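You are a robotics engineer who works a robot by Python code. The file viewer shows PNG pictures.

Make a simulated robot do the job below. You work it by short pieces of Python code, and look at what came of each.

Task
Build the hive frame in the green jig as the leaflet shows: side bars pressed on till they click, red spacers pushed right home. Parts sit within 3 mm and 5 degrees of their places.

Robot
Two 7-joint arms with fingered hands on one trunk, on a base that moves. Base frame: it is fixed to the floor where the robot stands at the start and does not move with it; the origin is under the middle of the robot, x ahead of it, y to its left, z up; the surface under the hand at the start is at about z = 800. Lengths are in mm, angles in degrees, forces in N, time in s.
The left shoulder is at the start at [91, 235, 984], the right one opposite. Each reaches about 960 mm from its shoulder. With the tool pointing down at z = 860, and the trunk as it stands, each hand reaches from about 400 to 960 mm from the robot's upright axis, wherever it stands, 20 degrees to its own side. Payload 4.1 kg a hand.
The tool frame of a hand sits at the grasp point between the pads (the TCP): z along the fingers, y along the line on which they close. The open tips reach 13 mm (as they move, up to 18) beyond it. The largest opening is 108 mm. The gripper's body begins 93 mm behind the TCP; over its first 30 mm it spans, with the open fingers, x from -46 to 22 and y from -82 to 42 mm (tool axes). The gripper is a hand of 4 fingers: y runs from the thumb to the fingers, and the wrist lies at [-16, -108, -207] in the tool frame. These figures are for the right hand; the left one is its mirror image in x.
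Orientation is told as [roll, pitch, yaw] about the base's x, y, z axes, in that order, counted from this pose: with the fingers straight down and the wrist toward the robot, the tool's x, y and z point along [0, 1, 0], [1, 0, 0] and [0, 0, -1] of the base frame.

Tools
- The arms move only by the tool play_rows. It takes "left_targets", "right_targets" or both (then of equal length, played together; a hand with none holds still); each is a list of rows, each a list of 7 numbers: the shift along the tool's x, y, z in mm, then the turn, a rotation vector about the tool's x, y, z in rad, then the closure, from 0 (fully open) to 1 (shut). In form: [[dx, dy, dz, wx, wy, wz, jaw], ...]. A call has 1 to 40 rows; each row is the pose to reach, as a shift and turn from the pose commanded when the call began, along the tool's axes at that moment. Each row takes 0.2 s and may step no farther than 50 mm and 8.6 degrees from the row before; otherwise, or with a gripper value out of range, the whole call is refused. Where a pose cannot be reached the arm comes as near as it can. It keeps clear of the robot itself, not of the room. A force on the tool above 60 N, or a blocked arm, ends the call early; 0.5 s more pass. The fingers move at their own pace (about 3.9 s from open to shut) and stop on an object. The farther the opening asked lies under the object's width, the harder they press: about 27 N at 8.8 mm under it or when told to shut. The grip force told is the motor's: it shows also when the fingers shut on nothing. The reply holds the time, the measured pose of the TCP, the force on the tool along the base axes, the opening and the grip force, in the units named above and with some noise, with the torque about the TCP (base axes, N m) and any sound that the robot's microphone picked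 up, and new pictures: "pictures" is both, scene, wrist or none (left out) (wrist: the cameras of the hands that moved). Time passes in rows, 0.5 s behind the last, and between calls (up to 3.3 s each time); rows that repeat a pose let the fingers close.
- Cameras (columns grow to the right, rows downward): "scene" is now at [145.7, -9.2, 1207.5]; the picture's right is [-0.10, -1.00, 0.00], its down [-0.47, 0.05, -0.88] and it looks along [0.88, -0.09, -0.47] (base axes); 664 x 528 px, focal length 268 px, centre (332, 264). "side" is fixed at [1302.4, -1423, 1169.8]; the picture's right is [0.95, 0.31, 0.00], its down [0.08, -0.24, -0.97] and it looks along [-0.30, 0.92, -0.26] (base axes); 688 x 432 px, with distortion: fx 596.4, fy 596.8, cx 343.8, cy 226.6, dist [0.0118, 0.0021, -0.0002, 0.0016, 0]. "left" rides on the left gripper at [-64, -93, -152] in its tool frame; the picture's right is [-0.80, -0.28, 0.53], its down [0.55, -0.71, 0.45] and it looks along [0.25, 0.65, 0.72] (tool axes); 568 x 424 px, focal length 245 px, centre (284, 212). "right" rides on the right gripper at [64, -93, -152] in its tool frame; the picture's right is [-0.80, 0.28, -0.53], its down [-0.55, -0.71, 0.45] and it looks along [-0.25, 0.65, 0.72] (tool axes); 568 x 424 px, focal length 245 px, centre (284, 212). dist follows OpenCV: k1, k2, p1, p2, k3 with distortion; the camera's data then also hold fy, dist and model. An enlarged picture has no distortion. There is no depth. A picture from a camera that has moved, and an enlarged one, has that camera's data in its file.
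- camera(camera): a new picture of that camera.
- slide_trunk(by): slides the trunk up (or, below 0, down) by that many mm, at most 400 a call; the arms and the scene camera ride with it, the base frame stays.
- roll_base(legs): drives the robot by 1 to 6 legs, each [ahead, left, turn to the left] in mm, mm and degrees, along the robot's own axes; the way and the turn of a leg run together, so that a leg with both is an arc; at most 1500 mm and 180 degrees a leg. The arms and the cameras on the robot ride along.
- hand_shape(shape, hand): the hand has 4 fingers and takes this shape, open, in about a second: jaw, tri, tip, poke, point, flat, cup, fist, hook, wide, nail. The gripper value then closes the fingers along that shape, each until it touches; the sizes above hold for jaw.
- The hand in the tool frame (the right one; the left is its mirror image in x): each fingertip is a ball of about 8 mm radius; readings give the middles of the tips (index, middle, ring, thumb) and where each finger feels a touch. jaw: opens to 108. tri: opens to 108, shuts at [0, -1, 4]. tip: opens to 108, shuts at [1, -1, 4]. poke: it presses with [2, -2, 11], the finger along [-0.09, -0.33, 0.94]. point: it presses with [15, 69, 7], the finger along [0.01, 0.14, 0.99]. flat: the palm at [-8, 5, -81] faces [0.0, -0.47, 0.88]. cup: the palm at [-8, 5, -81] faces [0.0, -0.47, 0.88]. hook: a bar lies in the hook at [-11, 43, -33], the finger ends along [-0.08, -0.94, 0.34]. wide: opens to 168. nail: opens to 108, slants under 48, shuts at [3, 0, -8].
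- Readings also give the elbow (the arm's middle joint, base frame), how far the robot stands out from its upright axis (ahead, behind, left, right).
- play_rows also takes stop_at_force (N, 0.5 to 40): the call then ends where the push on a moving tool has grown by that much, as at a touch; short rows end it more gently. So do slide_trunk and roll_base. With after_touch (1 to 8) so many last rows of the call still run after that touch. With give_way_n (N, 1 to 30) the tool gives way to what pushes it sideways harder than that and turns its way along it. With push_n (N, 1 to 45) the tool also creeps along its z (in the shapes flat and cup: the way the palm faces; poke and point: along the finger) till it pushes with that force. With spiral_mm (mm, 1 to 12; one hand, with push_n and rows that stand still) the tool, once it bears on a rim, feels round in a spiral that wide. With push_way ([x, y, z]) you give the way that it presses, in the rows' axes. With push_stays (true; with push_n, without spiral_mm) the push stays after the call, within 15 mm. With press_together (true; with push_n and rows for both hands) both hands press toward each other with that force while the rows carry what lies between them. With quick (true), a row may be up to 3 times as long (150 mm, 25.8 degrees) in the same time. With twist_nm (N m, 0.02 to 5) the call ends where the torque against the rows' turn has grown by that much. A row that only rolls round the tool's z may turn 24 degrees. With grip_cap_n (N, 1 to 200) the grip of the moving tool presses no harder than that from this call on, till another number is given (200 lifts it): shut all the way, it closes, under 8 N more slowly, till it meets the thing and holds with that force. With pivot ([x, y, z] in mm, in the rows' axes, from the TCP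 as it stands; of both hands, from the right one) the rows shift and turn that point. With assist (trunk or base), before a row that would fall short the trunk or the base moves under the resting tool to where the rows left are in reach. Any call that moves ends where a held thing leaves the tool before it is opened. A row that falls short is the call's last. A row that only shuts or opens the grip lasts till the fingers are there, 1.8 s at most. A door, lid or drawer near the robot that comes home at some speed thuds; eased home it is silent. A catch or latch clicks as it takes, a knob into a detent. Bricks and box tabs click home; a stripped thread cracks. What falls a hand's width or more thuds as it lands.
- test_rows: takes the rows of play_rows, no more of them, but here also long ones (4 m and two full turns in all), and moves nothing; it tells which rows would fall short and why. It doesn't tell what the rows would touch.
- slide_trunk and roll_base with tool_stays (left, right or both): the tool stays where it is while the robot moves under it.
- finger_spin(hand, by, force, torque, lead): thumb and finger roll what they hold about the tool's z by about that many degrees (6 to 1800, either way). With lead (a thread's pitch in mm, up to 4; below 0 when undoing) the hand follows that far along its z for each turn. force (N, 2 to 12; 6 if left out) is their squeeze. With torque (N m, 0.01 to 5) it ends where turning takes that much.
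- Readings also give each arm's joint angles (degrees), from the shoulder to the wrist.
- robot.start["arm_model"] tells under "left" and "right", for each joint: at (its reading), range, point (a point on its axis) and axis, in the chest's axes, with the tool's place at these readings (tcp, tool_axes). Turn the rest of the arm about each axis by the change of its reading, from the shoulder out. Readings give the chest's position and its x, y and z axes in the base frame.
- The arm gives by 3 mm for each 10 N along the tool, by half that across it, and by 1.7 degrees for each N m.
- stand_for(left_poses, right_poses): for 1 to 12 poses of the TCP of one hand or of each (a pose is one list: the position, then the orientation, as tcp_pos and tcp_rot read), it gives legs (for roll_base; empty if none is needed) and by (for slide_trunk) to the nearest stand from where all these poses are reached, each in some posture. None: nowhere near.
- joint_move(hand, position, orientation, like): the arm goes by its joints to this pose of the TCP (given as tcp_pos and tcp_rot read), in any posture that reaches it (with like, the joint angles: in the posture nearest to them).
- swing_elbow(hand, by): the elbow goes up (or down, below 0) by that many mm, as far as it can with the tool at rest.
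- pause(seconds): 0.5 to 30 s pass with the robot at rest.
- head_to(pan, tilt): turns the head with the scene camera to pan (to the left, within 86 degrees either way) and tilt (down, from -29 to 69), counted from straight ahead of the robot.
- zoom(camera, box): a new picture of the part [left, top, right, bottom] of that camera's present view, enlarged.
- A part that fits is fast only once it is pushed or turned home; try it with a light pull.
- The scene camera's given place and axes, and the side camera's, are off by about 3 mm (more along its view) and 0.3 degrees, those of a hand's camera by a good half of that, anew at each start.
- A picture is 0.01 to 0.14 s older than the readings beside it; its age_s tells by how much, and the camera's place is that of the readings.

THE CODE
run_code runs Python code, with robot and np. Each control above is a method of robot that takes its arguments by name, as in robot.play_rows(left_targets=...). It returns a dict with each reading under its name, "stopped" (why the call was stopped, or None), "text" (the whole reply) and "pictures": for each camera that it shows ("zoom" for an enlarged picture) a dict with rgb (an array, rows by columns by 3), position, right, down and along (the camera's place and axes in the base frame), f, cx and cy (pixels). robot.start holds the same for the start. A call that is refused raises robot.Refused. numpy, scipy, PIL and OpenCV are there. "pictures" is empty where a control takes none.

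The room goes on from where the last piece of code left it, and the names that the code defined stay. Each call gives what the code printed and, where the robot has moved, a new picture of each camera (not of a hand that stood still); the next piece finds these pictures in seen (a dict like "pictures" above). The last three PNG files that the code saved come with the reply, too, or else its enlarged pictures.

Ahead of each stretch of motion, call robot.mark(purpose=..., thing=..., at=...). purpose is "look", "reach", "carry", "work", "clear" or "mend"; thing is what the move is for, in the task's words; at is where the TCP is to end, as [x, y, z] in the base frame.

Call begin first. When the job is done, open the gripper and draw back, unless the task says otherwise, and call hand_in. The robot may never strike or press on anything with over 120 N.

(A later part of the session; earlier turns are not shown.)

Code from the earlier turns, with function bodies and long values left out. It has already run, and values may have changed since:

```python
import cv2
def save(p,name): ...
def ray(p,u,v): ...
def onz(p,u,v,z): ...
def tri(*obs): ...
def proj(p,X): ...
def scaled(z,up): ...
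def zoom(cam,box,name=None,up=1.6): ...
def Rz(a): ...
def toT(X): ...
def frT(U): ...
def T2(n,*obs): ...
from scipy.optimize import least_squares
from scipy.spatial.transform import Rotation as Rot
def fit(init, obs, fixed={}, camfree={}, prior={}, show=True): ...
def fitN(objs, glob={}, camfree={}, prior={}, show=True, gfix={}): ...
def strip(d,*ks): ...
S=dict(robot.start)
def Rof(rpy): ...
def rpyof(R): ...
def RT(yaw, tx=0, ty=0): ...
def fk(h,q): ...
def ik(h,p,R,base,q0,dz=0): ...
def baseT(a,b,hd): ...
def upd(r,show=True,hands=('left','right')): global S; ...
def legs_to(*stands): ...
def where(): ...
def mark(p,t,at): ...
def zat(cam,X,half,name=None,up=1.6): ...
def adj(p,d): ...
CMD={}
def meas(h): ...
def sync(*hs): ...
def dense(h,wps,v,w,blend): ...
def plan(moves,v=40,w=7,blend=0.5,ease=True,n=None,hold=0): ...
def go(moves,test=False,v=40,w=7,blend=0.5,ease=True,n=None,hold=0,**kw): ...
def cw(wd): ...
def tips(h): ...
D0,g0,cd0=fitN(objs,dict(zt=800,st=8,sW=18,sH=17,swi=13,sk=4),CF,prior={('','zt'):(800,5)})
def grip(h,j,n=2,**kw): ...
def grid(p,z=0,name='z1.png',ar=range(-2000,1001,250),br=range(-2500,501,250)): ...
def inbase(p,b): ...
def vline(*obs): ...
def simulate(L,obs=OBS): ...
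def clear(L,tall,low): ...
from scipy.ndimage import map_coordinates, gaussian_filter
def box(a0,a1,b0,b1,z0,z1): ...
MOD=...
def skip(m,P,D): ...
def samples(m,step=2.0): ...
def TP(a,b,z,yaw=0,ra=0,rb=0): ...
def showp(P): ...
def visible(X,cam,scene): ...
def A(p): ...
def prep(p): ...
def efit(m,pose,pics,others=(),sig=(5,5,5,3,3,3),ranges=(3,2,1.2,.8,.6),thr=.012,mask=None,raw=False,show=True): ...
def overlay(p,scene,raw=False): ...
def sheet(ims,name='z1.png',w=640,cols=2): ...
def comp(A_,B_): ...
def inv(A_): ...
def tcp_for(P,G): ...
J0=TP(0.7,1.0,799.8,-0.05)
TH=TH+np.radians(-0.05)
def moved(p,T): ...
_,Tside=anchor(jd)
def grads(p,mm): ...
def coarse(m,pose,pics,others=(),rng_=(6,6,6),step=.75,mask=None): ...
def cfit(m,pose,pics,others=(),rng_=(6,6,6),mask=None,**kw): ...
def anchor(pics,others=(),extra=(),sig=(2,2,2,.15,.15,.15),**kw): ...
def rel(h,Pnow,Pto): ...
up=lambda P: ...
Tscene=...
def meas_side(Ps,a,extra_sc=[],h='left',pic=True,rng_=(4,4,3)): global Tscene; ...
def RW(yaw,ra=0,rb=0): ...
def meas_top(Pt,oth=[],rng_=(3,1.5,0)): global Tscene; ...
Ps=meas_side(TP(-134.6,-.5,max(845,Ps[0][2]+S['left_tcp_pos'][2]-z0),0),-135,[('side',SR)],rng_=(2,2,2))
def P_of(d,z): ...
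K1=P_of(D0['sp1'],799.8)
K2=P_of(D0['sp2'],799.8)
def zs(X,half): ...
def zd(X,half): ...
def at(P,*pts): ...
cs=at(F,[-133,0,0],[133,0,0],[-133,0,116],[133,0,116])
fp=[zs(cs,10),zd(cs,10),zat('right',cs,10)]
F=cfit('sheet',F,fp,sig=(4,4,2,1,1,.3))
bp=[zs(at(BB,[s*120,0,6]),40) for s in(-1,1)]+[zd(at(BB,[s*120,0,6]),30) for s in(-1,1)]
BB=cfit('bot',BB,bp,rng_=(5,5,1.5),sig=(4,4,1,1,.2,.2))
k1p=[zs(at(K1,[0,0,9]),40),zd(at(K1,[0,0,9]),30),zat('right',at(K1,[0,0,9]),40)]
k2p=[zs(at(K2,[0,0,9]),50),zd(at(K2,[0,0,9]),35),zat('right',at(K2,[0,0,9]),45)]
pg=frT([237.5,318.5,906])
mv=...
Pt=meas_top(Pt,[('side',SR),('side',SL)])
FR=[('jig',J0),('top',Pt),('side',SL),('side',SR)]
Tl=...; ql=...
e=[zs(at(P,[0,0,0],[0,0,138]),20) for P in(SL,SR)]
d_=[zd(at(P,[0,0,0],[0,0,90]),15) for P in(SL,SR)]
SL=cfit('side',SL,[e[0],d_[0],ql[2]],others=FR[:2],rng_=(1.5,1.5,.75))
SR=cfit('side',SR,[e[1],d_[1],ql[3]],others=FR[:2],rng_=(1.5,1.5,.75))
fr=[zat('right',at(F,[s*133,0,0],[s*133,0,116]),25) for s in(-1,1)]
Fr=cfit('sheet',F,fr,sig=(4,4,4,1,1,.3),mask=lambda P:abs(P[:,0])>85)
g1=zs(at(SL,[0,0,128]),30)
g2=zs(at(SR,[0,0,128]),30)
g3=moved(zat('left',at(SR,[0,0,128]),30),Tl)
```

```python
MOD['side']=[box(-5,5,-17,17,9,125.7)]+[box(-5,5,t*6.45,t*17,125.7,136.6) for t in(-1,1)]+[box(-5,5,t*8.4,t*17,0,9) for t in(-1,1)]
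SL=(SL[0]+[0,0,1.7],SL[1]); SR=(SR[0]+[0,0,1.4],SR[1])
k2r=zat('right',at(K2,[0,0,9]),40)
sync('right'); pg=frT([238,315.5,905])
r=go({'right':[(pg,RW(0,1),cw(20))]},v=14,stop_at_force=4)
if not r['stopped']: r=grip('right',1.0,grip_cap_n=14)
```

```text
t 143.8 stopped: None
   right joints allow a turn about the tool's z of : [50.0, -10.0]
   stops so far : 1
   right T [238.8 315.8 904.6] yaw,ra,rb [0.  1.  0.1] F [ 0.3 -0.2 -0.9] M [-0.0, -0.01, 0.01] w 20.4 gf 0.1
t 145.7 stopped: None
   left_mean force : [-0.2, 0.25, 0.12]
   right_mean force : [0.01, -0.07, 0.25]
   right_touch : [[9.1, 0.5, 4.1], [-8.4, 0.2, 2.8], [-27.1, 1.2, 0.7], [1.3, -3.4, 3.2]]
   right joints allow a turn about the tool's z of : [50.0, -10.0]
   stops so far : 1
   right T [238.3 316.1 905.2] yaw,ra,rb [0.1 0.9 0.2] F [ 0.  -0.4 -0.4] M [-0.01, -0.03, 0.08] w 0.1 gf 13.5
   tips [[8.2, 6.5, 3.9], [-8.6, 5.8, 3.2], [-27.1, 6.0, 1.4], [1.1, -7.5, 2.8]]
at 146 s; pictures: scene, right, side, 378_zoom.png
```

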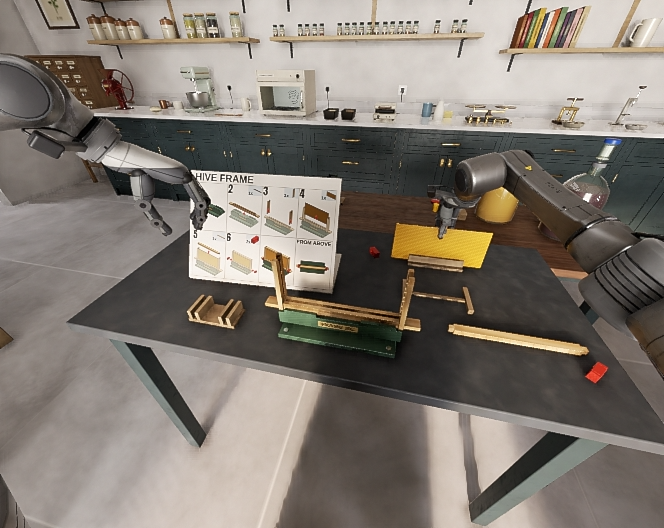

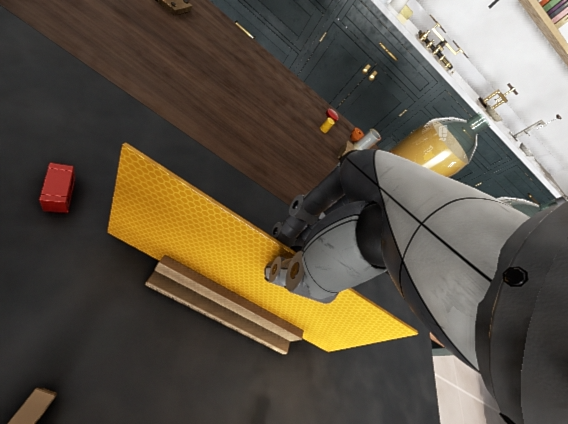

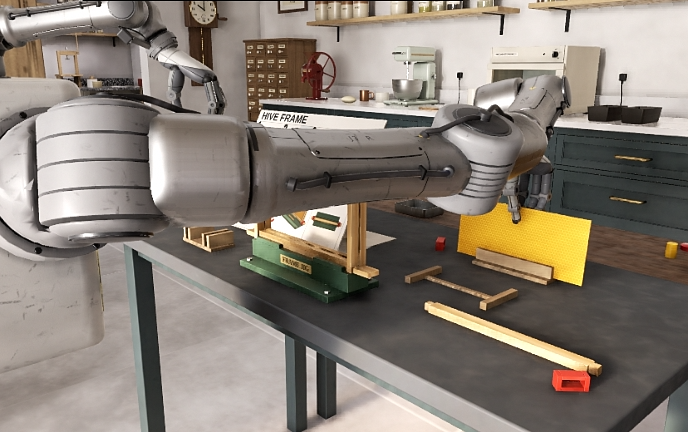

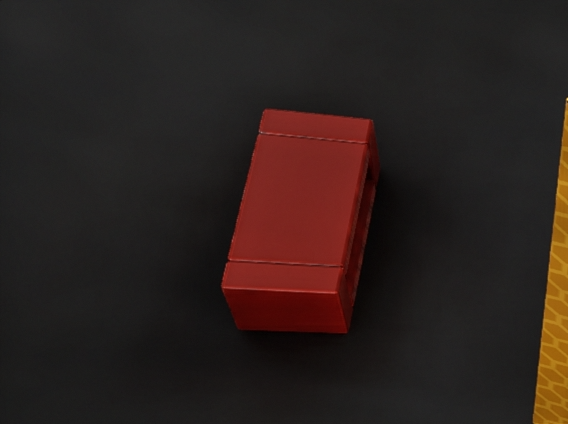

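```python
Gf=comp(inv(meas('right')),TP(240,312.5,805.8,0,-1.2))
mv={'right':[(frT([238,315,965]),RW(0,1)),(frT([130,120,1108]),RW(-2,2)),(frT([-2,1,1112]),RW(-3,2)),(frT([-2,0.5,1094]),RW(-3,2))]}
go(mv,test=True)
mark('carry','wax sheet',frT([-2,0,953]))
r=go(mv,blend=.4,v=34); print(toT(S['right_elbow']),S['right_joint angles'])
```

```text
16 every row is in reach
right fingertips at the last pose, as now bent (base frame): [[916.0, -440.0, 1090.0], [931.0, -450.0, 1091.0], [946.0, -460.0, 1093.0], [915.0, -456.0, 1090.0]]
t 150.0 stopped: None
   right_touch : [[9.2, 1.0, 4.1], [-10.5, -0.4, 2.8], [-27.1, -1.7, -0.2], [1.0, -2.9, 2.7]]
   right joints allow a turn about the tool's z of : [80.0, -60.0]
   stops so far : 1
   right T [  -4.2    2.5 1093.9] yaw,ra,rb [-3.2  2.2 -0.2] F [ 0.3 -0.7 -0.7] M [-0.0, 0.02, 0.0] w 0.1 gf 13.9
[ 338.2 -121.3 1262.5] [111.5, 31.3, -65.3, 88.7, -105.4, 98.3, -97.9]
at 150 s; pictures: scene, right, side
```

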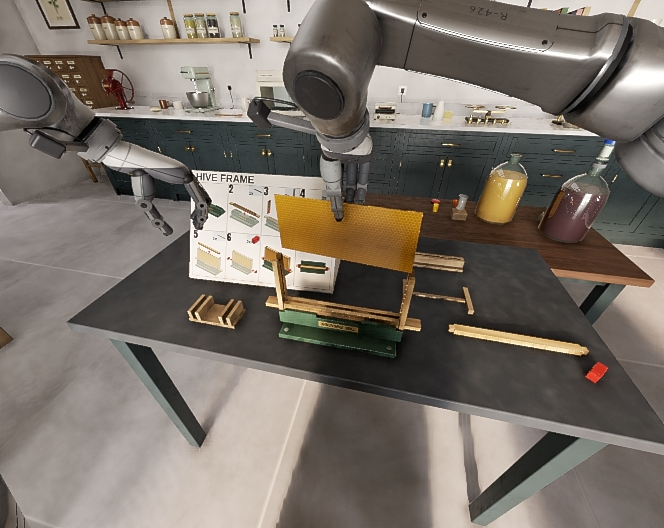

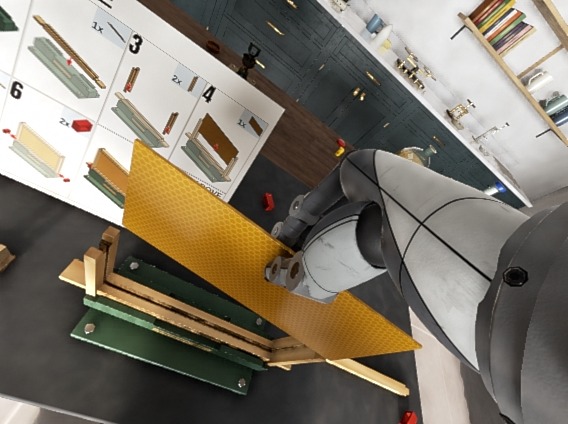

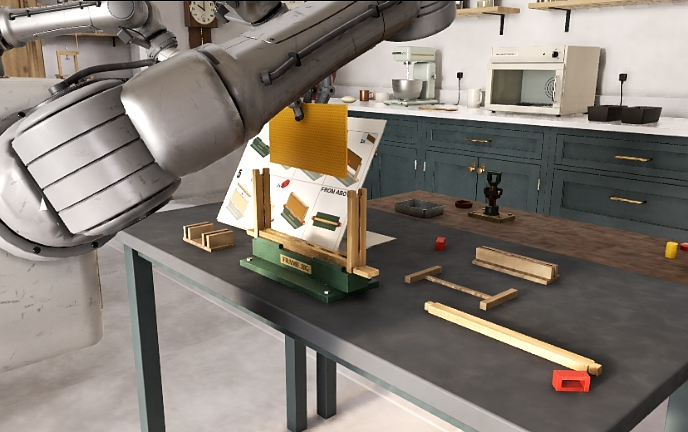

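```python
js,Tscene=anchor([zat('scene',frT([s*115,0,840]),62) for s in(-1,1)],FR[1:],show=False)
fs=moved(dict(seen['scene'],cam='scene'),Tscene); fd=moved(dict(seen['side'],cam='side'),Tside)
x0=frT([0,0,995])
d,_=fit(dict(x=x0[0],y=x0[1],z=995,th=-30,rx=0,ry=0),[(fs,[(282,245,'-L,-t,0'),(413,272,'L,-t,0'),(421,211,'L,-t,H'),(275,194,'-L,-t,H')]),(fd,[(270,163,'-L,-t,0'),(346,178,'L,-t,0'),(346,105,'L,-t,H')])],fixed=dict(L=132.6,t=1.5,H=116),show=False)
Pf=(np.array([d['x'],d['y'],d['z']]),Rot.from_euler('xyz',[d['rx'],d['ry'],d['th']],degrees=True).as_matrix()); print(showp(Pf))
a1=zs(frT([-133,0,990]),42); a2=zs(frT([133,0,990]),42); a3=zd(frT([-133,0,990]),32); a4=zd(frT([133,0,990]),28)
a5=zs(at(Pf,[-133,0,116],[133,0,116],[0,0,0]),10); a6=zd(at(Pf,[-133,0,0],[133,0,116],[133,0,0]),10)
SL=efit('side',SL,[a1,a3,d_[0],e[0]],others=FR[:2],ranges=(1.5,1,.6)); SR=efit('side',SR,[a2,a4,d_[1],e[1]],others=FR[:2],ranges=(1.5,1,.6))
FR=[('jig',J0),('top',Pt),('side',SL),('side',SR)]
print('tops',toT(at(SL,[0,0,125.7])),toT(at(SR,[0,0,125.7])))
Pf=cfit('sheet',Pf,[a1,a2,a3,a4,a5,a6],others=FR,rng_=(3,3,3))
print('corners',toT(at(Pf,[-132.8,0,0],[132.8,0,0])))
sheet([overlay(p,[('sheet',Pf),('side',SL),('side',SR)]) for p in (a1,a2,a3,a4)])
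```

```text
[-0.55, 2.01, 996.7, -9.32, -1.64, -2.1]
side [-135.16, -0.3, 845.77, 0.72, 0.21, 0.28] n [75, 63, 52, 151] med 0.088
side [134.85, -0.44, 845.0, 1.2, 0.07, -0.0] n [72, 47, 83, 155] med 0.07
tops [[-134.5   -0.8  971.5]] [[134.8  -0.6 970.7]]
sheet [0.12, 0.2, 996.14, -9.17, -1.55, -1.9] n [18, 22, 10, 11, 215, 189] med 0.139
corners [[-130.9   21.4  991.2]
 [ 131.1  -21.  1001.1]]
at 150 s; pictures: z1.png
```

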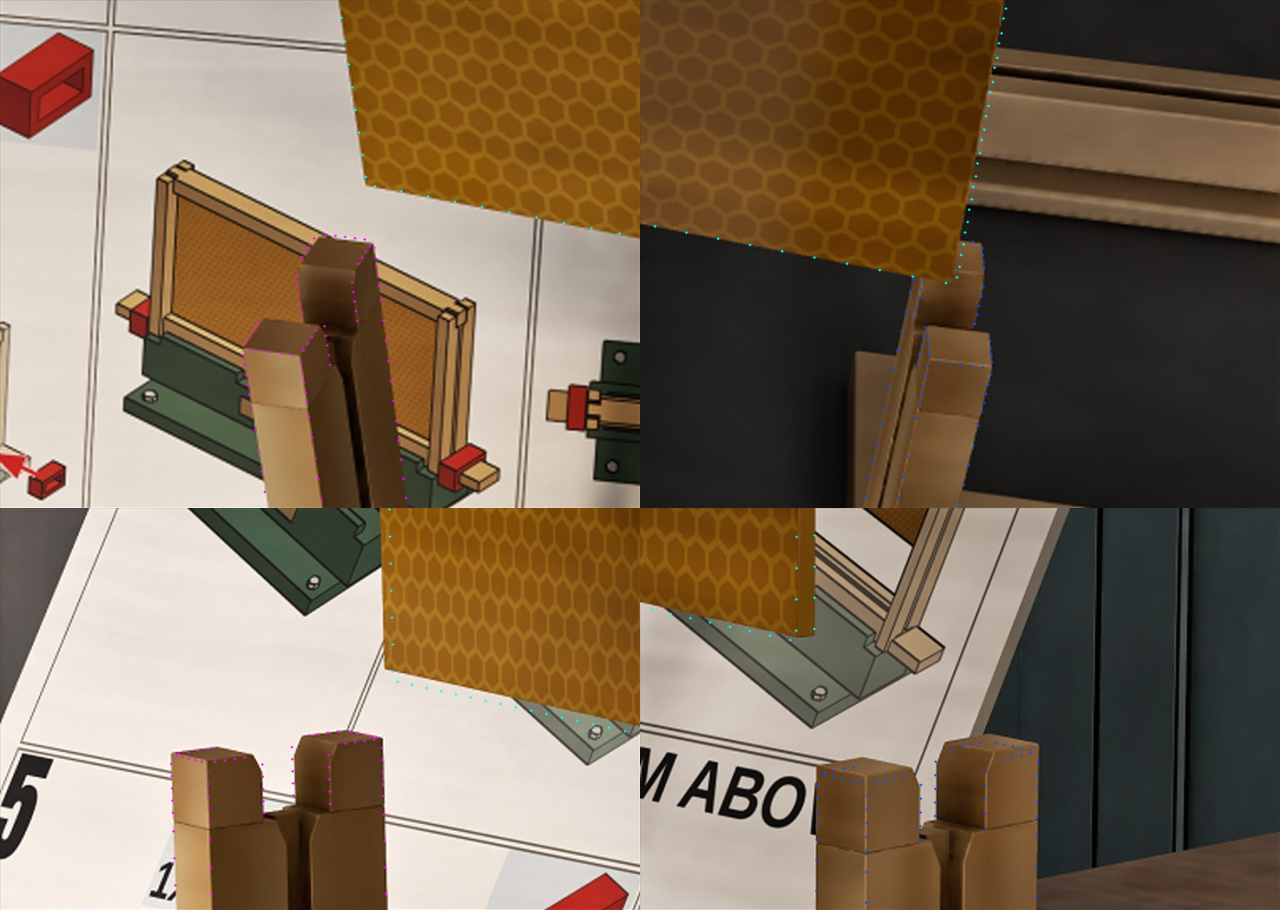

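```python
MOD['side']=[box(-5,5,-17,17,9,127.2)]+[box(-5,5,t*6.45,t*17,127.2,138.1) for t in(-1,1)]+[box(-5,5,t*8.4,t*17,0,9) for t in(-1,1)]
# joint edge adjustment of objects and cameras
def match(m,pose,q,others,rg,mask=None,thr=.012):
    P,D=samples(m); t,R=pose; X=P@R.T+t; prep(q); H,W=q['rgb'].shape[:2]; uv=proj(q,X); dist=(X-q['position'])@q['along']; sc_=q['f']/dist
    ok=visible(X,q['position'],[(m,pose)]+list(others))&(uv[:,0]>8)&(uv[:,0]<W-8)&(uv[:,1]>8)&(uv[:,1]<H-8)&(dist>0)
    if mask is not None: ok&=mask(P)
    e=proj(q,X+D@R.T*.5)-uv; le=np.linalg.norm(e,axis=1); ok&=le/sc_>.08; e/=le[:,None]; n=np.c_[-e[:,1],e[:,0]]; idx=np.where(ok)[0]
    if not len(idx): return None
    K=max(4,int(rg*np.median(sc_[idx]))); s=np.arange(-K-1,K+1.1,.5); prof=0
    for o in(-3,0,3):
        pts=uv[idx,None]+n[idx,None]*s[None,:,None]+e[idx,None]*o-.5
        prof=prof+np.stack([map_coordinates(g,[pts[...,1],pts[...,0]],order=1,mode='nearest') for g in q['g']],-1)/3
    G=np.linalg.norm(prof[:,2:]-prof[:,:-2],axis=2); ss=s[1:-1]; pk=np.zeros_like(G); pk[:,1:-1]=G[:,1:-1]*(G[:,1:-1]>=G[:,2:])*(G[:,1:-1]>=G[:,:-2])
    k=(pk*np.exp(-(ss/K)**2*.7)).argmax(1); g=pk[np.arange(len(k)),k]; good=g>thr; idx=idx[good]
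    return (P[idx],uv[idx]+n[idx]*ss[k[good]][:,None],n[idx],np.minimum(1,g[good]/.08)/sc_[idx]) if len(idx) else None
def dT(x,c):
    R=Rot.from_rotvec(Rz(TH)@np.radians(x[3:])).as_matrix(); return c+Rz(TH)@x[:3]-R@c,R
def joint(objs,groups,ranges=(2,1.5,1,.7,.6),cen=None):
    # objs: [(model,pose,sig or None,mask)], groups: [(pics,sig or None)]
    cen=frT([0,0,900]) if cen is None else cen
    for g,_ in groups:
        for p in g: prep(p)
    sig=np.concatenate([np.array(o[2] if o[2] is not None else [1e-4]*6,float) for o in objs]+[np.array(g[1] if g[1] is not None else [1e-4]*6,float) for g in groups]); free=sig>1e-3
    x=np.zeros(len(sig)); no=len(objs); cs=[o[1][0]+o[1][1]@samples(o[0])[0].mean(0) for o in objs]
    base=[[A(p)|{'cam':'fixed'} for p in g] for g,_ in groups]
    def mvd(q,T): return dict(q,position=T[0]+T[1]@q['position'],right=T[1]@q['right'],down=T[1]@q['down'],along=T[1]@q['along'])
    def state(x):
        Ts=[dT(x[6*(no+j):6*(no+j)+6],cen) for j in range(len(groups))]
        return [comp(dT(x[6*i:6*i+6],cs[i]),o[1]) for i,o in enumerate(objs)],[mvd(q,T) for g,T in zip(base,Ts) for q in g],Ts
    for rg in ranges:
        Ps_,Qs,_=state(x); M=[]
        for i,o in enumerate(objs):
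            for j,q in enumerate(Qs):
                mm=match(o[0],Ps_[i],q,[(oo[0],Ps_[k]) for k,oo in enumerate(objs) if k!=i],rg,o[3] if len(o)>3 else None)
                if mm: M.append((i,j,*mm))
        def f(y):
            xx=np.zeros(len(sig)); xx[free]=y; Ps_,Qs,_=state(xx)
            r=np.concatenate([((proj(Qs[j],P@Ps_[i][1].T+Ps_[i][0])-u)*n).sum(1)*w/.25 for i,j,P,u,n,w in M]); c=max(rg/.75,.8); f.r=r
            return np.r_[np.sign(r)*c*np.sqrt(np.log1p((r/c)**2)),y/sig[free]*2]
        x[free]=least_squares(f,x[free],max_nfev=6).x
    Ps_,Qs,Ts=state(x)
    for o,P in zip(objs,Ps_):
        if o[2] is not None: print(o[0],showp(P))
    print('cams',[np.round(x[6*(no+j):6*(no+j)+6],2).tolist() for j in range(len(groups))],'med',round(float(np.median(abs(f.r))*.25),3))
    return Ps_,Qs,Ts
jd2=[zd(frT([s*100,0,835]),45) for s in(-1,1)]
cs6=(3,3,3,.4,.4,.4); sbs=(1,1,.15,.5,.5,1)
Ps_,Qs,Ts=joint([('jig',J0,None),('top',Pt,(1,1,.1,.1,.05,.3)),('side',TP(-135,-.4,844.9,.7),sbs),('side',TP(134.85,-.4,844.9,1.2),sbs),('sheet',Pf,(3,3,3,2,2,2),lambda P:abs(P[:,0])>45)],[(js+[a1,a2,a5],cs6),(jd2+[a3,a4,a6],cs6)])
_,Pt,SL,SR,Pf=Ps_; FR=[('jig',J0),('top',Pt),('side',SL),('side',SR)]
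print('tops',toT(at(SL,[0,0,127])),toT(at(SR,[0,0,127])))
sheet([overlay(p,[('sheet',Pf),('side',SL),('side',SR)]) for p in (Qs[2],Qs[3],Qs[7],Qs[8])])
```

```text
top [0.06, -0.5, 845.09, -0.06, -0.85, 0.03]
side [-135.17, -0.48, 844.77, 0.7, -0.02, 0.35]
side [135.19, -0.51, 844.93, 1.15, -0.06, -0.05]
sheet [-0.23, 0.21, 997.56, -8.76, -1.54, -1.62]
cams [[0.23, -0.48, 1.11, -0.47, 0.02, 0.02], [1.24, -0.79, 0.45, -0.24, -0.03, -0.01]] med 0.12
tops [[-134.4   -0.4  971.8]] [[135.1  -0.4 971.9]]
at 150 s; pictures: z1.png
```

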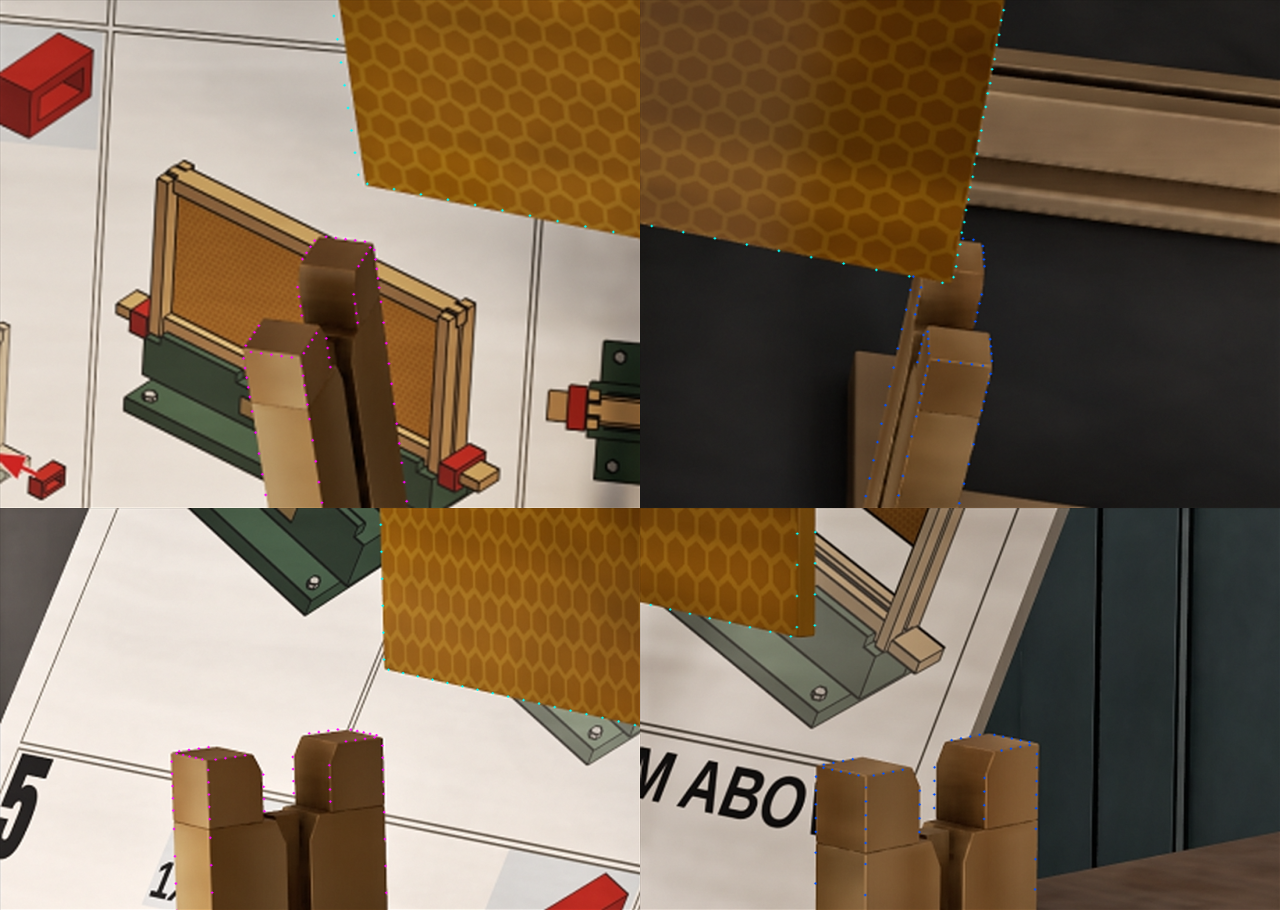

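```python
MOD['sheet']=[box(-132.2,132.2,-1.5,1.5,0,116)]
Tscene=comp(Ts[0],Tscene); Tside=comp(Ts[1],Tside); SCREF=Qs[0]
def tie_scene():
    # start from the last fitted pose of the scene camera (the trunk has not moved)
    global Tscene
    p=A(dict(robot.camera(camera='scene')['pictures']['scene'],cam='scene'))
    cp=lambda q:(np.array(q['position']),Rot.from_matrix(np.array([q['right'],q['down'],q['along']]).T).as_matrix())
    if np.linalg.norm(p['position']-SCREF['position'])>12: print('scene camera has moved',p['position']-SCREF['position']); return
    Tscene=comp(cp(SCREF),inv(cp(p)))
def meas_sheet(Pf,rng_=(3,5,3),pic=True):
    global Tscene,SCREF,Pt,SL,SR,FR
    tie_scene(); zc=min(985,max(Pf[0][2],975))
    sp=[zs(frT([s*115,0,840]),62) for s in(-1,1)]+[zs(frT([s*133,0,zc]),36) for s in(-1,1)]+[zs(at(Pf,[-133,0,116],[133,0,116],[0,0,0]),10)]
    dp=[zd(frT([s*133,0,zc]),28) for s in(-1,1)]+[zd(at(Pf,[-133,0,0],[133,0,116],[133,0,0]),10)]+[zd(frT([s*125,0,860]),42) for s in(-1,1)]
    # each end by itself first
    E=[coarse('sheet',Pf,[sp[2+i],dp[i],sp[4],dp[2]],FR,rng_,mask=lambda P:P[:,0]*s>110)[0]-Pf[0] for i,s in enumerate((-1,1))]
    ax=Pf[1][:,0]; R=Rot.from_rotvec(np.cross(ax,E[1]-E[0])/255).as_matrix(); Pf=(Pf[0]+(E[0]+E[1])/2,R@Pf[1])
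    sb=(.5,.5,.15,.3,.3,.3)
    Ps_,Qs,Ts=joint([('jig',J0,None),('top',Pt,(1,.5,.1,.1,.05,.3)),('side',SL,sb),('side',SR,sb),('sheet',Pf,(3,3,3,2,2,2),lambda P:abs(P[:,0])>45)],[(sp,(1,1,1,.1,.1,.1)),(dp,None)],ranges=(2,1.2,.8,.6))
    _,Pt,SL,SR,Pf=Ps_; FR=[('jig',J0),('top',Pt),('side',SL),('side',SR)]; Tscene=comp(Ts[0],Tscene); SCREF=Qs[0]
    print('tops',toT(at(SL,[0,0,127])),toT(at(SR,[0,0,127])),'corners',toT(at(Pf,[-132.2,0,0],[132.2,0,0])).round(1).tolist())
    if pic: sheet([overlay(p,[('sheet',Pf),('side',SL),('side',SR)]) for p in (Qs[2],Qs[3],Qs[5],Qs[6])],w=560)
    return Pf
tgt=TP(0.3,-0.4,988,0)
r=go({'right':[rel('right',Pf,tgt)]},n=5)
Pf=meas_sheet(tgt)
```

```text
t 151.5 stopped: None
   right_touch : [[9.7, 1.0, 3.1], [-9.2, -0.2, 3.7], [-26.7, -2.5, -0.1], [0.9, -3.0, 3.3]]
   right joints allow a turn about the tool's z of : [110.0, -50.0]
   stops so far : 1
   right T [  -0.1   -2.1 1084. ] yaw,ra,rb [5.3 3.2 2. ] F [-0.  -0.1  0.1] M [-0.01, 0.04, -0.01] w 0.1 gf 14.2
top [0.08, -0.51, 845.12, -0.01, -0.86, 0.03]
side [-135.44, -0.26, 844.72, 0.63, -0.02, 0.28]
side [135.23, -0.46, 844.97, 1.14, -0.1, -0.03]
sheet [0.96, -1.76, 988.49, -0.05, -0.8, 0.32]
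cams [[0.15, -0.56, 0.56, 0.11, -0.06, -0.01], [0.0, 0.0, 0.0, 0.0, 0.0, 0.0]] med 0.111
tops [[-134.8   -0.2  971.7]] [[135.2  -0.2 972. ]] corners [[-131.2, -1.6, 989.2], [133.2, -1.9, 987.8]]
at 151 s; pictures: scene, right, side, z1.png
```

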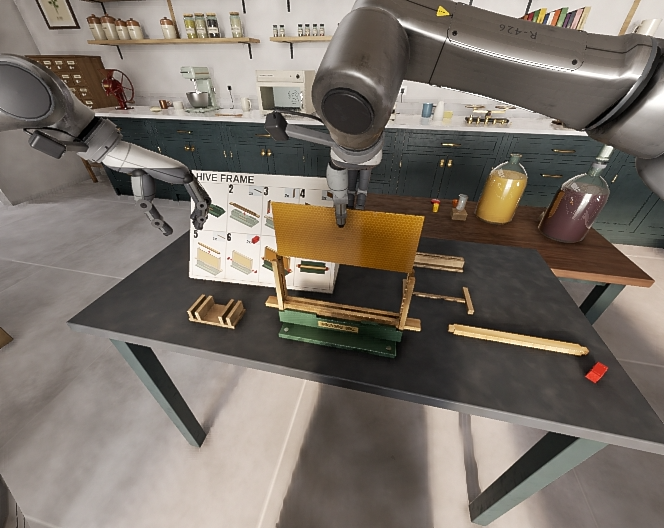

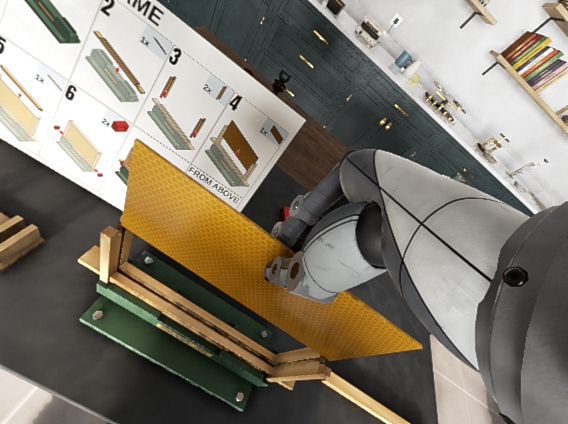

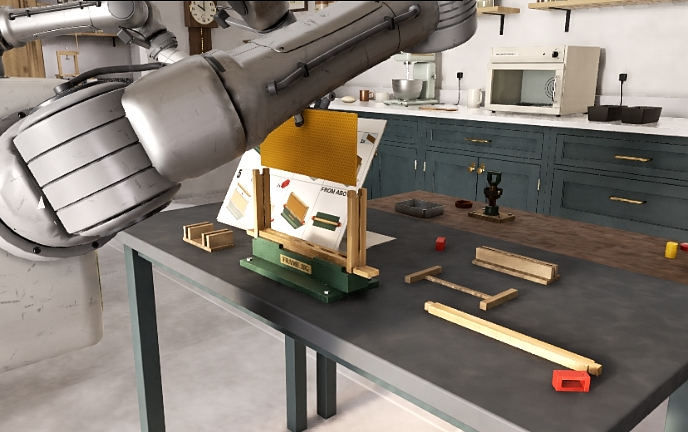

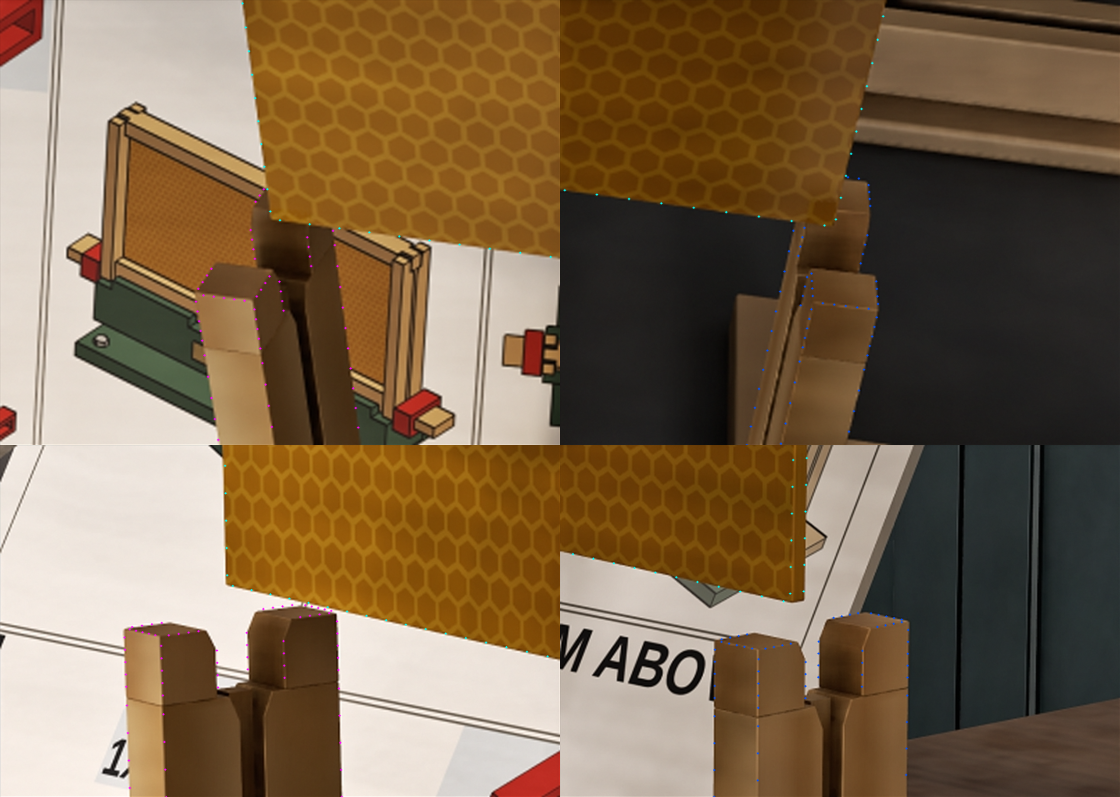

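```python
MOD['sheet']=[box(-132.05,132.05,-1.5,1.5,0,116)]
z0=S['right_tcp_pos'][2]
w1_=rel('right',Pf,TP(0.6,-0.7,977,0,-.3,.1)); w2_=rel('right',Pf,TP(0.6,-0.7,960,0,-.3,.1))
mark('work','wax sheet',w2_[0]-[0,0,106])
r=go({'right':[w1_,w2_]},v=4,blend=.2,stop_at_force=2)
Pf=meas_sheet(TP(.3,-.4,Pf[0][2]+S['right_tcp_pos'][2]-z0),rng_=(2.25,2.25,2.25))
```

```text
t 154.0 stopped: None
   right_touch : [[7.7, 1.1, 4.3], [-8.7, -1.0, 4.7], [-26.9, -2.0, -0.7], [0.8, -2.9, 2.7]]
   right joints allow a turn about the tool's z of : [130.0, -60.0]
   stops so far : 1
   right T [  -0.8   -2.2 1055.5] yaw,ra,rb [5.3 4.1 1.7] F [ 0.   0.  -0.2] M [0.06, -0.05, 0.03] w 0.1 gf 13.6
top [1.66, 0.04, 845.08, -0.21, -0.87, 0.04]
side [-133.88, 0.88, 844.71, 0.53, 0.06, 0.29]
side [136.73, -0.25, 844.95, 0.96, -0.09, -0.05]
sheet [1.11, 0.01, 959.57, -0.62, -0.01, 0.06]
cams [[-0.25, 0.31, -0.39, 0.05, -0.01, -0.01], [0.0, 0.0, 0.0, 0.0, 0.0, 0.0]] med 0.113
tops [[-133.2    0.8  971.7]] [[136.6  -0.1 971.9]] corners [[-131.1, 1.5, 959.7], [133.3, -1.4, 959.4]]
at 154 s; pictures: scene, right, side, z1.png
```

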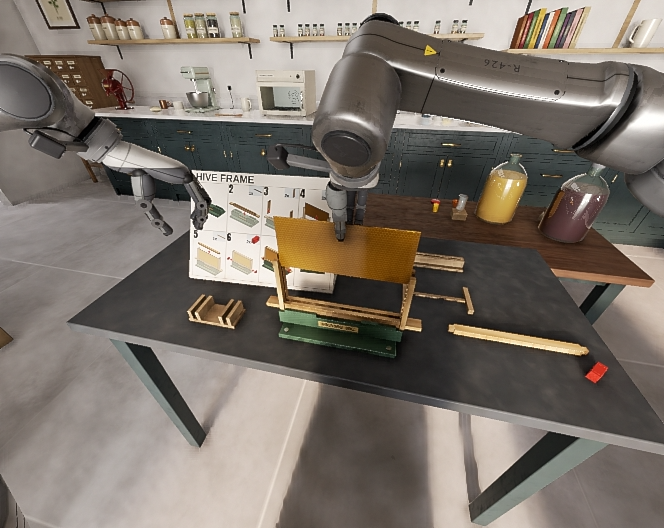

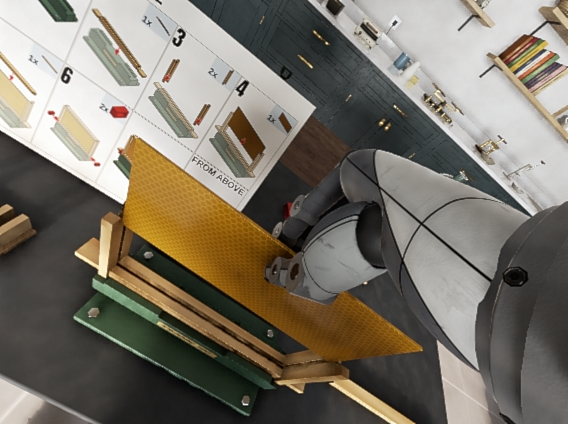

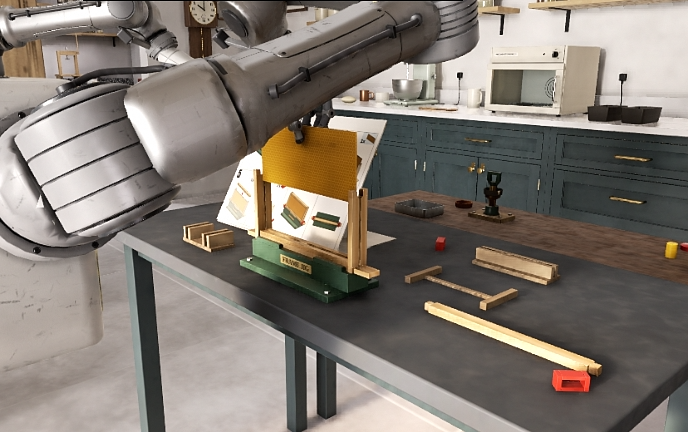

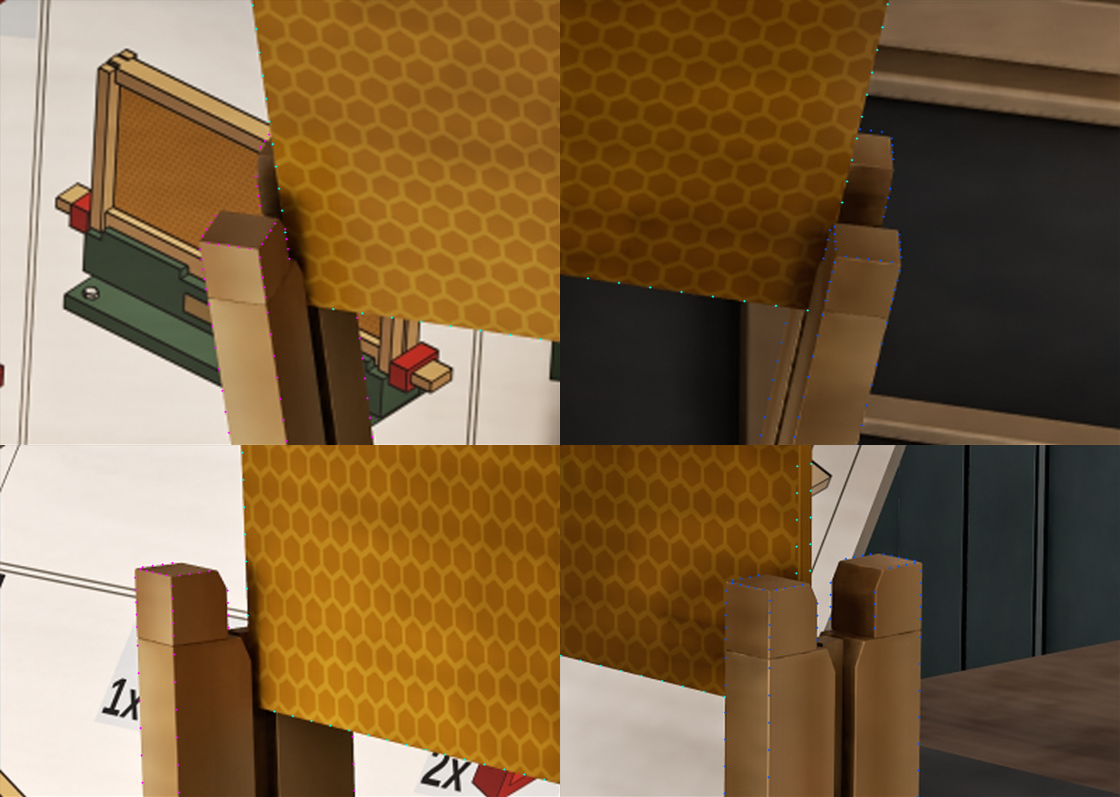

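```python
z0=S['right_tcp_pos'][2]
w1_=rel('right',Pf,TP(0.3,0,935,0.1,0,0)); w2_=rel('right',Pf,TP(-0.3,0,852.3,0.3,0,0))
mark('work','wax sheet',w2_[0])
r=go({'right':[w1_,w2_]},v=5,blend=.2,stop_at_force=4)
Pf=meas_sheet(TP(0,0,Pf[0][2]+S['right_tcp_pos'][2]-z0),rng_=(1.5,1.5,2.25),pic=False)
p1=zs(frT([[-175,0,845],[175,0,845],[-140,0,985],[140,0,985]]),8); p2=zat('right',frT([-135,0,960]),45); p3=zat('right',frT([135,0,960]),45); p4=zd(frT([[-135,0,845],[175,0,845],[135,0,900]]),8)
sheet([overlay(p1,[('sheet',Pf)]+FR),p4['rgb'],p2['rgb'],p3['rgb']])
```

```text
t 159.3 stopped: stopped in row 24 (right hand): the force on the tool changed by as much as was asked; the commanded pose now lies on the row's line, as far along as the tool got
   right_touch : [[8.4, 0.6, 3.9], [-9.1, -0.7, 4.2], [-26.3, -2.6, 0.6], [0.3, -3.1, 3.9]]
   right joints allow a turn about the tool's z of : [330.0, -60.0]
   stops so far : 1
   stopped in row 24 (right hand) : the force on the tool changed by as much as was asked; the commanded pose now lies on the row's line, as far along as the tool got
   right T [ -3.3  -1.5 951.6] yaw,ra,rb [6.4 3.9 1.5] F [-0.8 -0.4  0.7] M [0.02, 0.02, -0.07] w 0.1 gf 14.1
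top [0.2, -0.33, 845.07, -0.16, -0.94, 0.0]
side [-134.97, 0.0, 844.61, 0.44, 0.12, 0.22]
side [135.44, -0.63, 844.97, 0.91, 0.09, -0.05]
sheet [-0.22, -2.52, 855.77, -0.06, 0.15, 0.21]
cams [[0.41, -0.09, -0.01, -0.0, 0.06, -0.0], [0.0, 0.0, 0.0, 0.0, 0.0, 0.0]] med 0.116
tops [[-134.5   -0.3  971.6]] [[135.3  -0.8 972. ]] corners [[-132.4, -2.4, 856.3], [132.0, -2.7, 855.3]]
at 159 s; pictures: scene, right, side, z1.png
```

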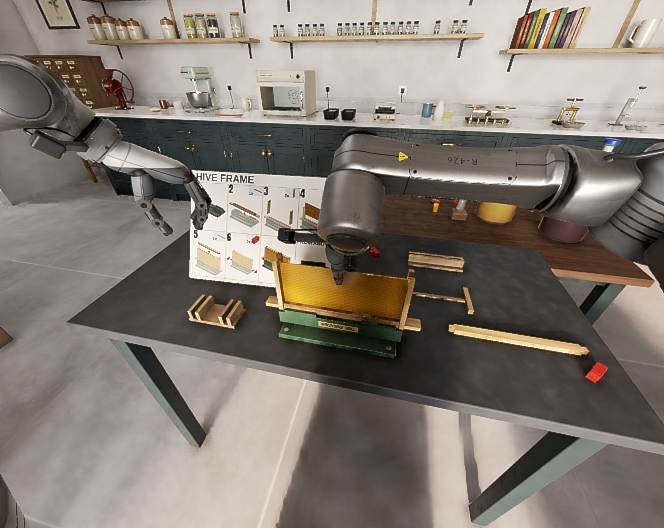

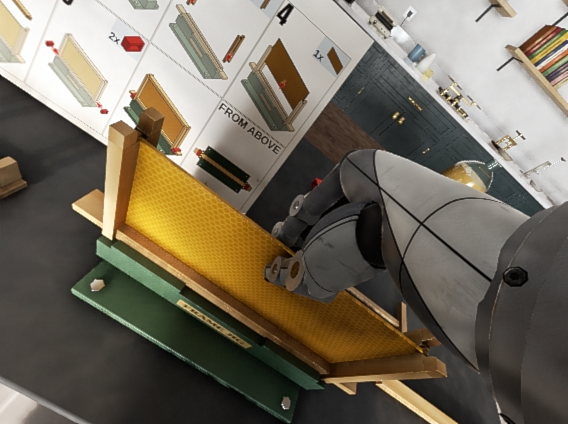

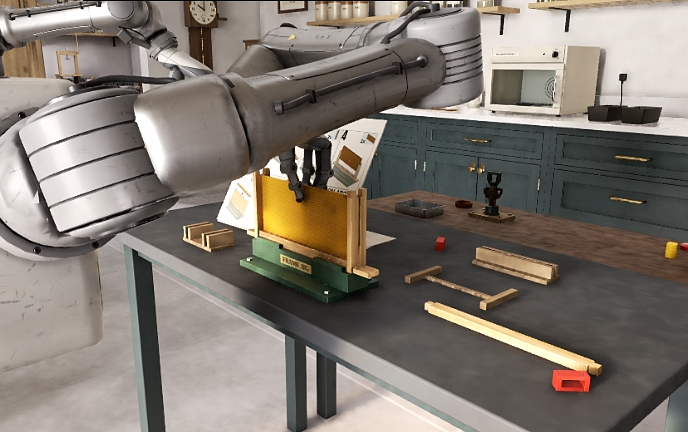

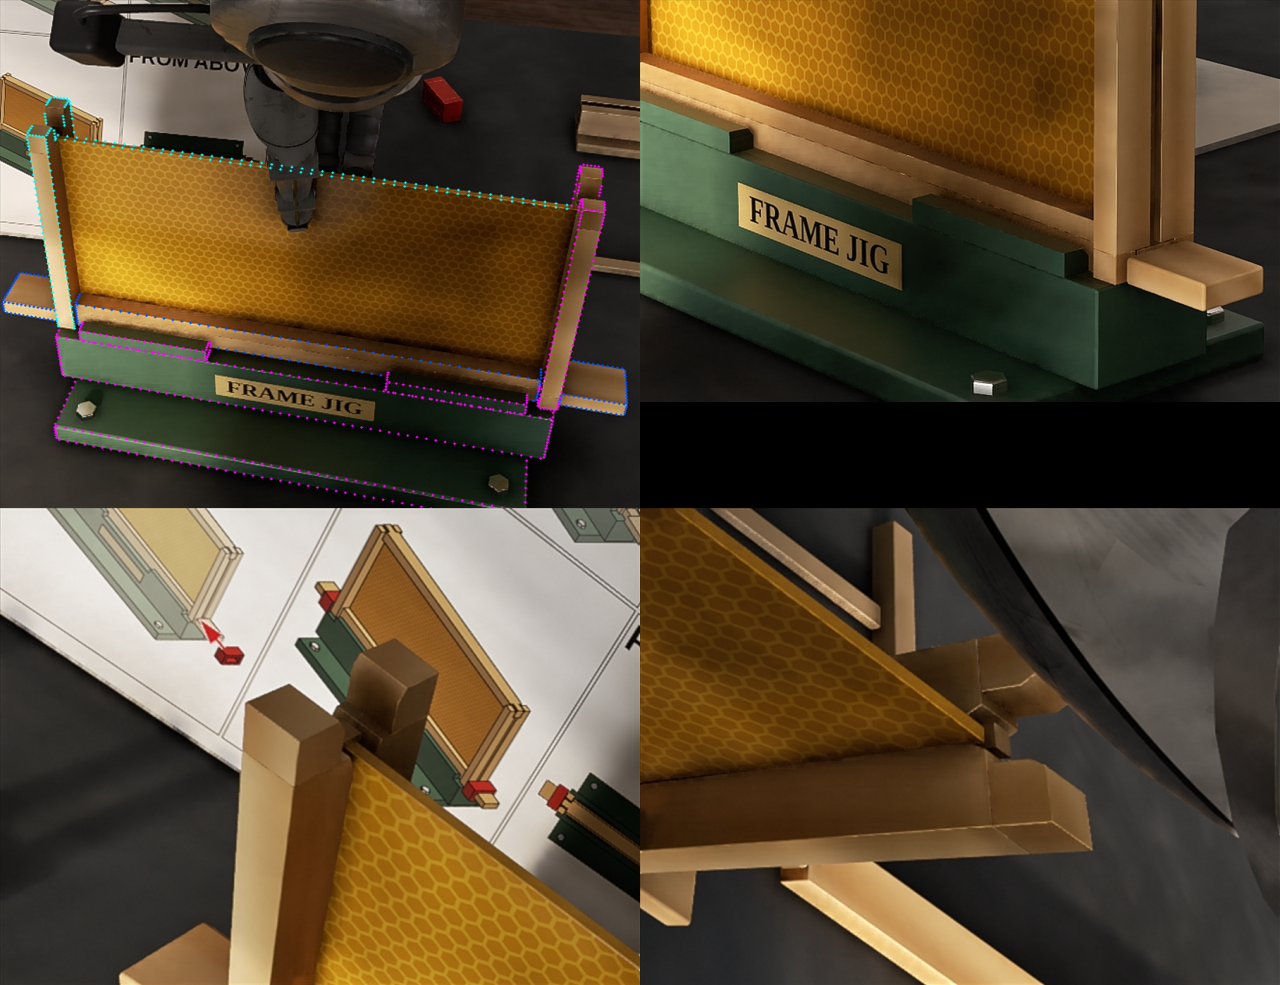

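```python
mark('clear','wax sheet',frT([-3,0,1015]))
r=grip('right',cw(24),n=1); sync('right')
Rb_=RW(-0.6,2.5,2); pg=frT([387.5,45.3,812.3])
mv={'right':[(frT([-3,-2,1012]),None,cw(28)),(frT([215,20,1030]),Rb_,cw(38)),(frT([380,45,900]),Rb_,cw(38)),(frT([387.5,45.3,842]),Rb_,cw(38))]}
ps=go(mv,test=True,blend=.35); print([toT(p[0]).round().tolist() for p in ps['right']])
mark('reach','bottom bar',pg)
r=go(mv,blend=.35)
```

```text
t 160.8 stopped: None
   left_mean force : [-0.16, -0.07, -0.13]
   right_mean force : [0.14, -0.06, 0.45]
   right joints allow a turn about the tool's z of : [330.0, -60.0]
   stops so far : 1
   right T [ -3.3  -1.5 951.3] yaw,ra,rb [6.4 3.9 1.5] F [0.5 0.2 0.1] M [0.01, 0.03, 0.0] w 24.5 gf 0.1
   tips [[9.0, 19.8, 4.0], [-10.3, 20.8, 3.5], [-27.7, 19.3, 0.1], [-0.7, -20.4, 3.4]]
16 every row is in reach
right fingertips at the last pose, as now bent (base frame): [[1284.0, -586.0, 838.0], [1301.0, -596.0, 837.0], [1315.0, -605.0, 840.0], [1273.0, -626.0, 837.0]]
[[-3.0, -2.0, 964.0], [-3.0, -2.0, 990.0], [15.0, -0.0, 1013.0], [54.0, 4.0, 1017.0], [93.0, 8.0, 1020.0], [132.0, 12.0, 1023.0], [171.0, 16.0, 1026.0], [209.0, 20.0, 1027.0], [242.0, 24.0, 1009.0], [272.0, 29.0, 985.0], [303.0, 33.0, 961.0], [334.0, 38.0, 937.0], [364.0, 43.0, 912.0], [382.0, 45.0, 881.0], [386.0, 45.0, 855.0], [387.0, 45.0, 842.0]]
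t 165.0 stopped: None
   right joints allow a turn about the tool's z of : [320.0, -30.0]
   stops so far : 1
   right T [388.1  46.6 842.1] yaw,ra,rb [-0.3  2.5  2.1] F [0.  0.6 0.2] M [0.02, -0.01, 0.02] w 38.8 gf 0.1
at 165 s; pictures: scene, right, side
```

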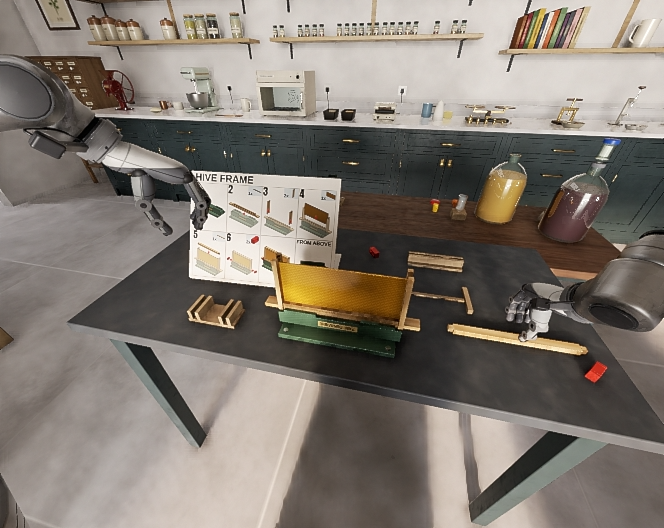

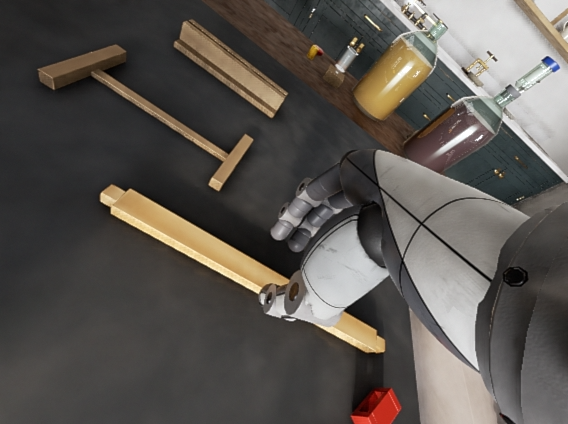

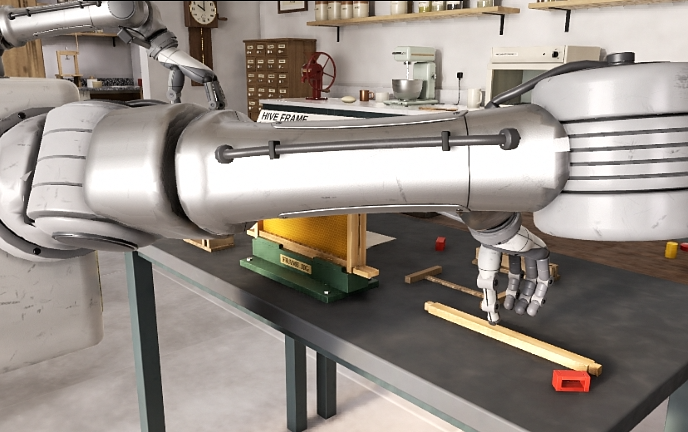

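```python
br=[zat('right',at(BB,[s*120,0,6]),35) for s in(-1,1)]
Br=cfit('bot',BB,br,rng_=(6,6,6),sig=(4,4,4,.3,.3,1),mask=lambda P:abs(P[:,0])>95)
kr=zat('right',at(K1,[0,0,9]),35)
tie_scene()
bp=[zs(at(BB,[s*120,0,6]),40) for s in(-1,1)]+[zd(at(BB,[s*120,0,6]),30) for s in(-1,1)]
BB=cfit('bot',BB,bp,rng_=(5,5,4),sig=(4,4,3,.3,.3,1))
h1=zs(meas('right')[0],60); h2=zd(meas('right')[0],50)
def tipdraw(p,h):
    q=A(p); im=p['rgb'].copy(); T=tips(h)
    for (u,v),X in zip(proj(q,T),T): cv2.circle(im,(int(u),int(v)),int(8*q['f']/((X-q['position'])@q['along'])),(0,255,255),1,cv2.LINE_AA)
    return im
sheet([overlay(p,[('bot',Br)]) for p in br]+[tipdraw(h1,'right'),tipdraw(h2,'right')],w=560); print(S['right_fingertips'],toT(tips('right')))
```

```text
bot [390.87, 43.07, 799.96, -0.67, -0.79, -0.04] n [56, 58] med 0.089
bot [389.4, 45.51, 798.96, -0.81, -0.78, -0.23] n [94, 73, 83, 53] med 0.102
[[9.4, 27.1, 3.7], [-9.7, 25.6, 4.5], [-28.0, 27.3, 0.0], [-2.3, -27.1, 3.8]] [[378.8  73.9 839.9]
 [397.8  72.3 838.4]
 [416.3  73.7 842.3]
 [390.1  19.7 837. ]]
at 165 s; pictures: z1.png
```

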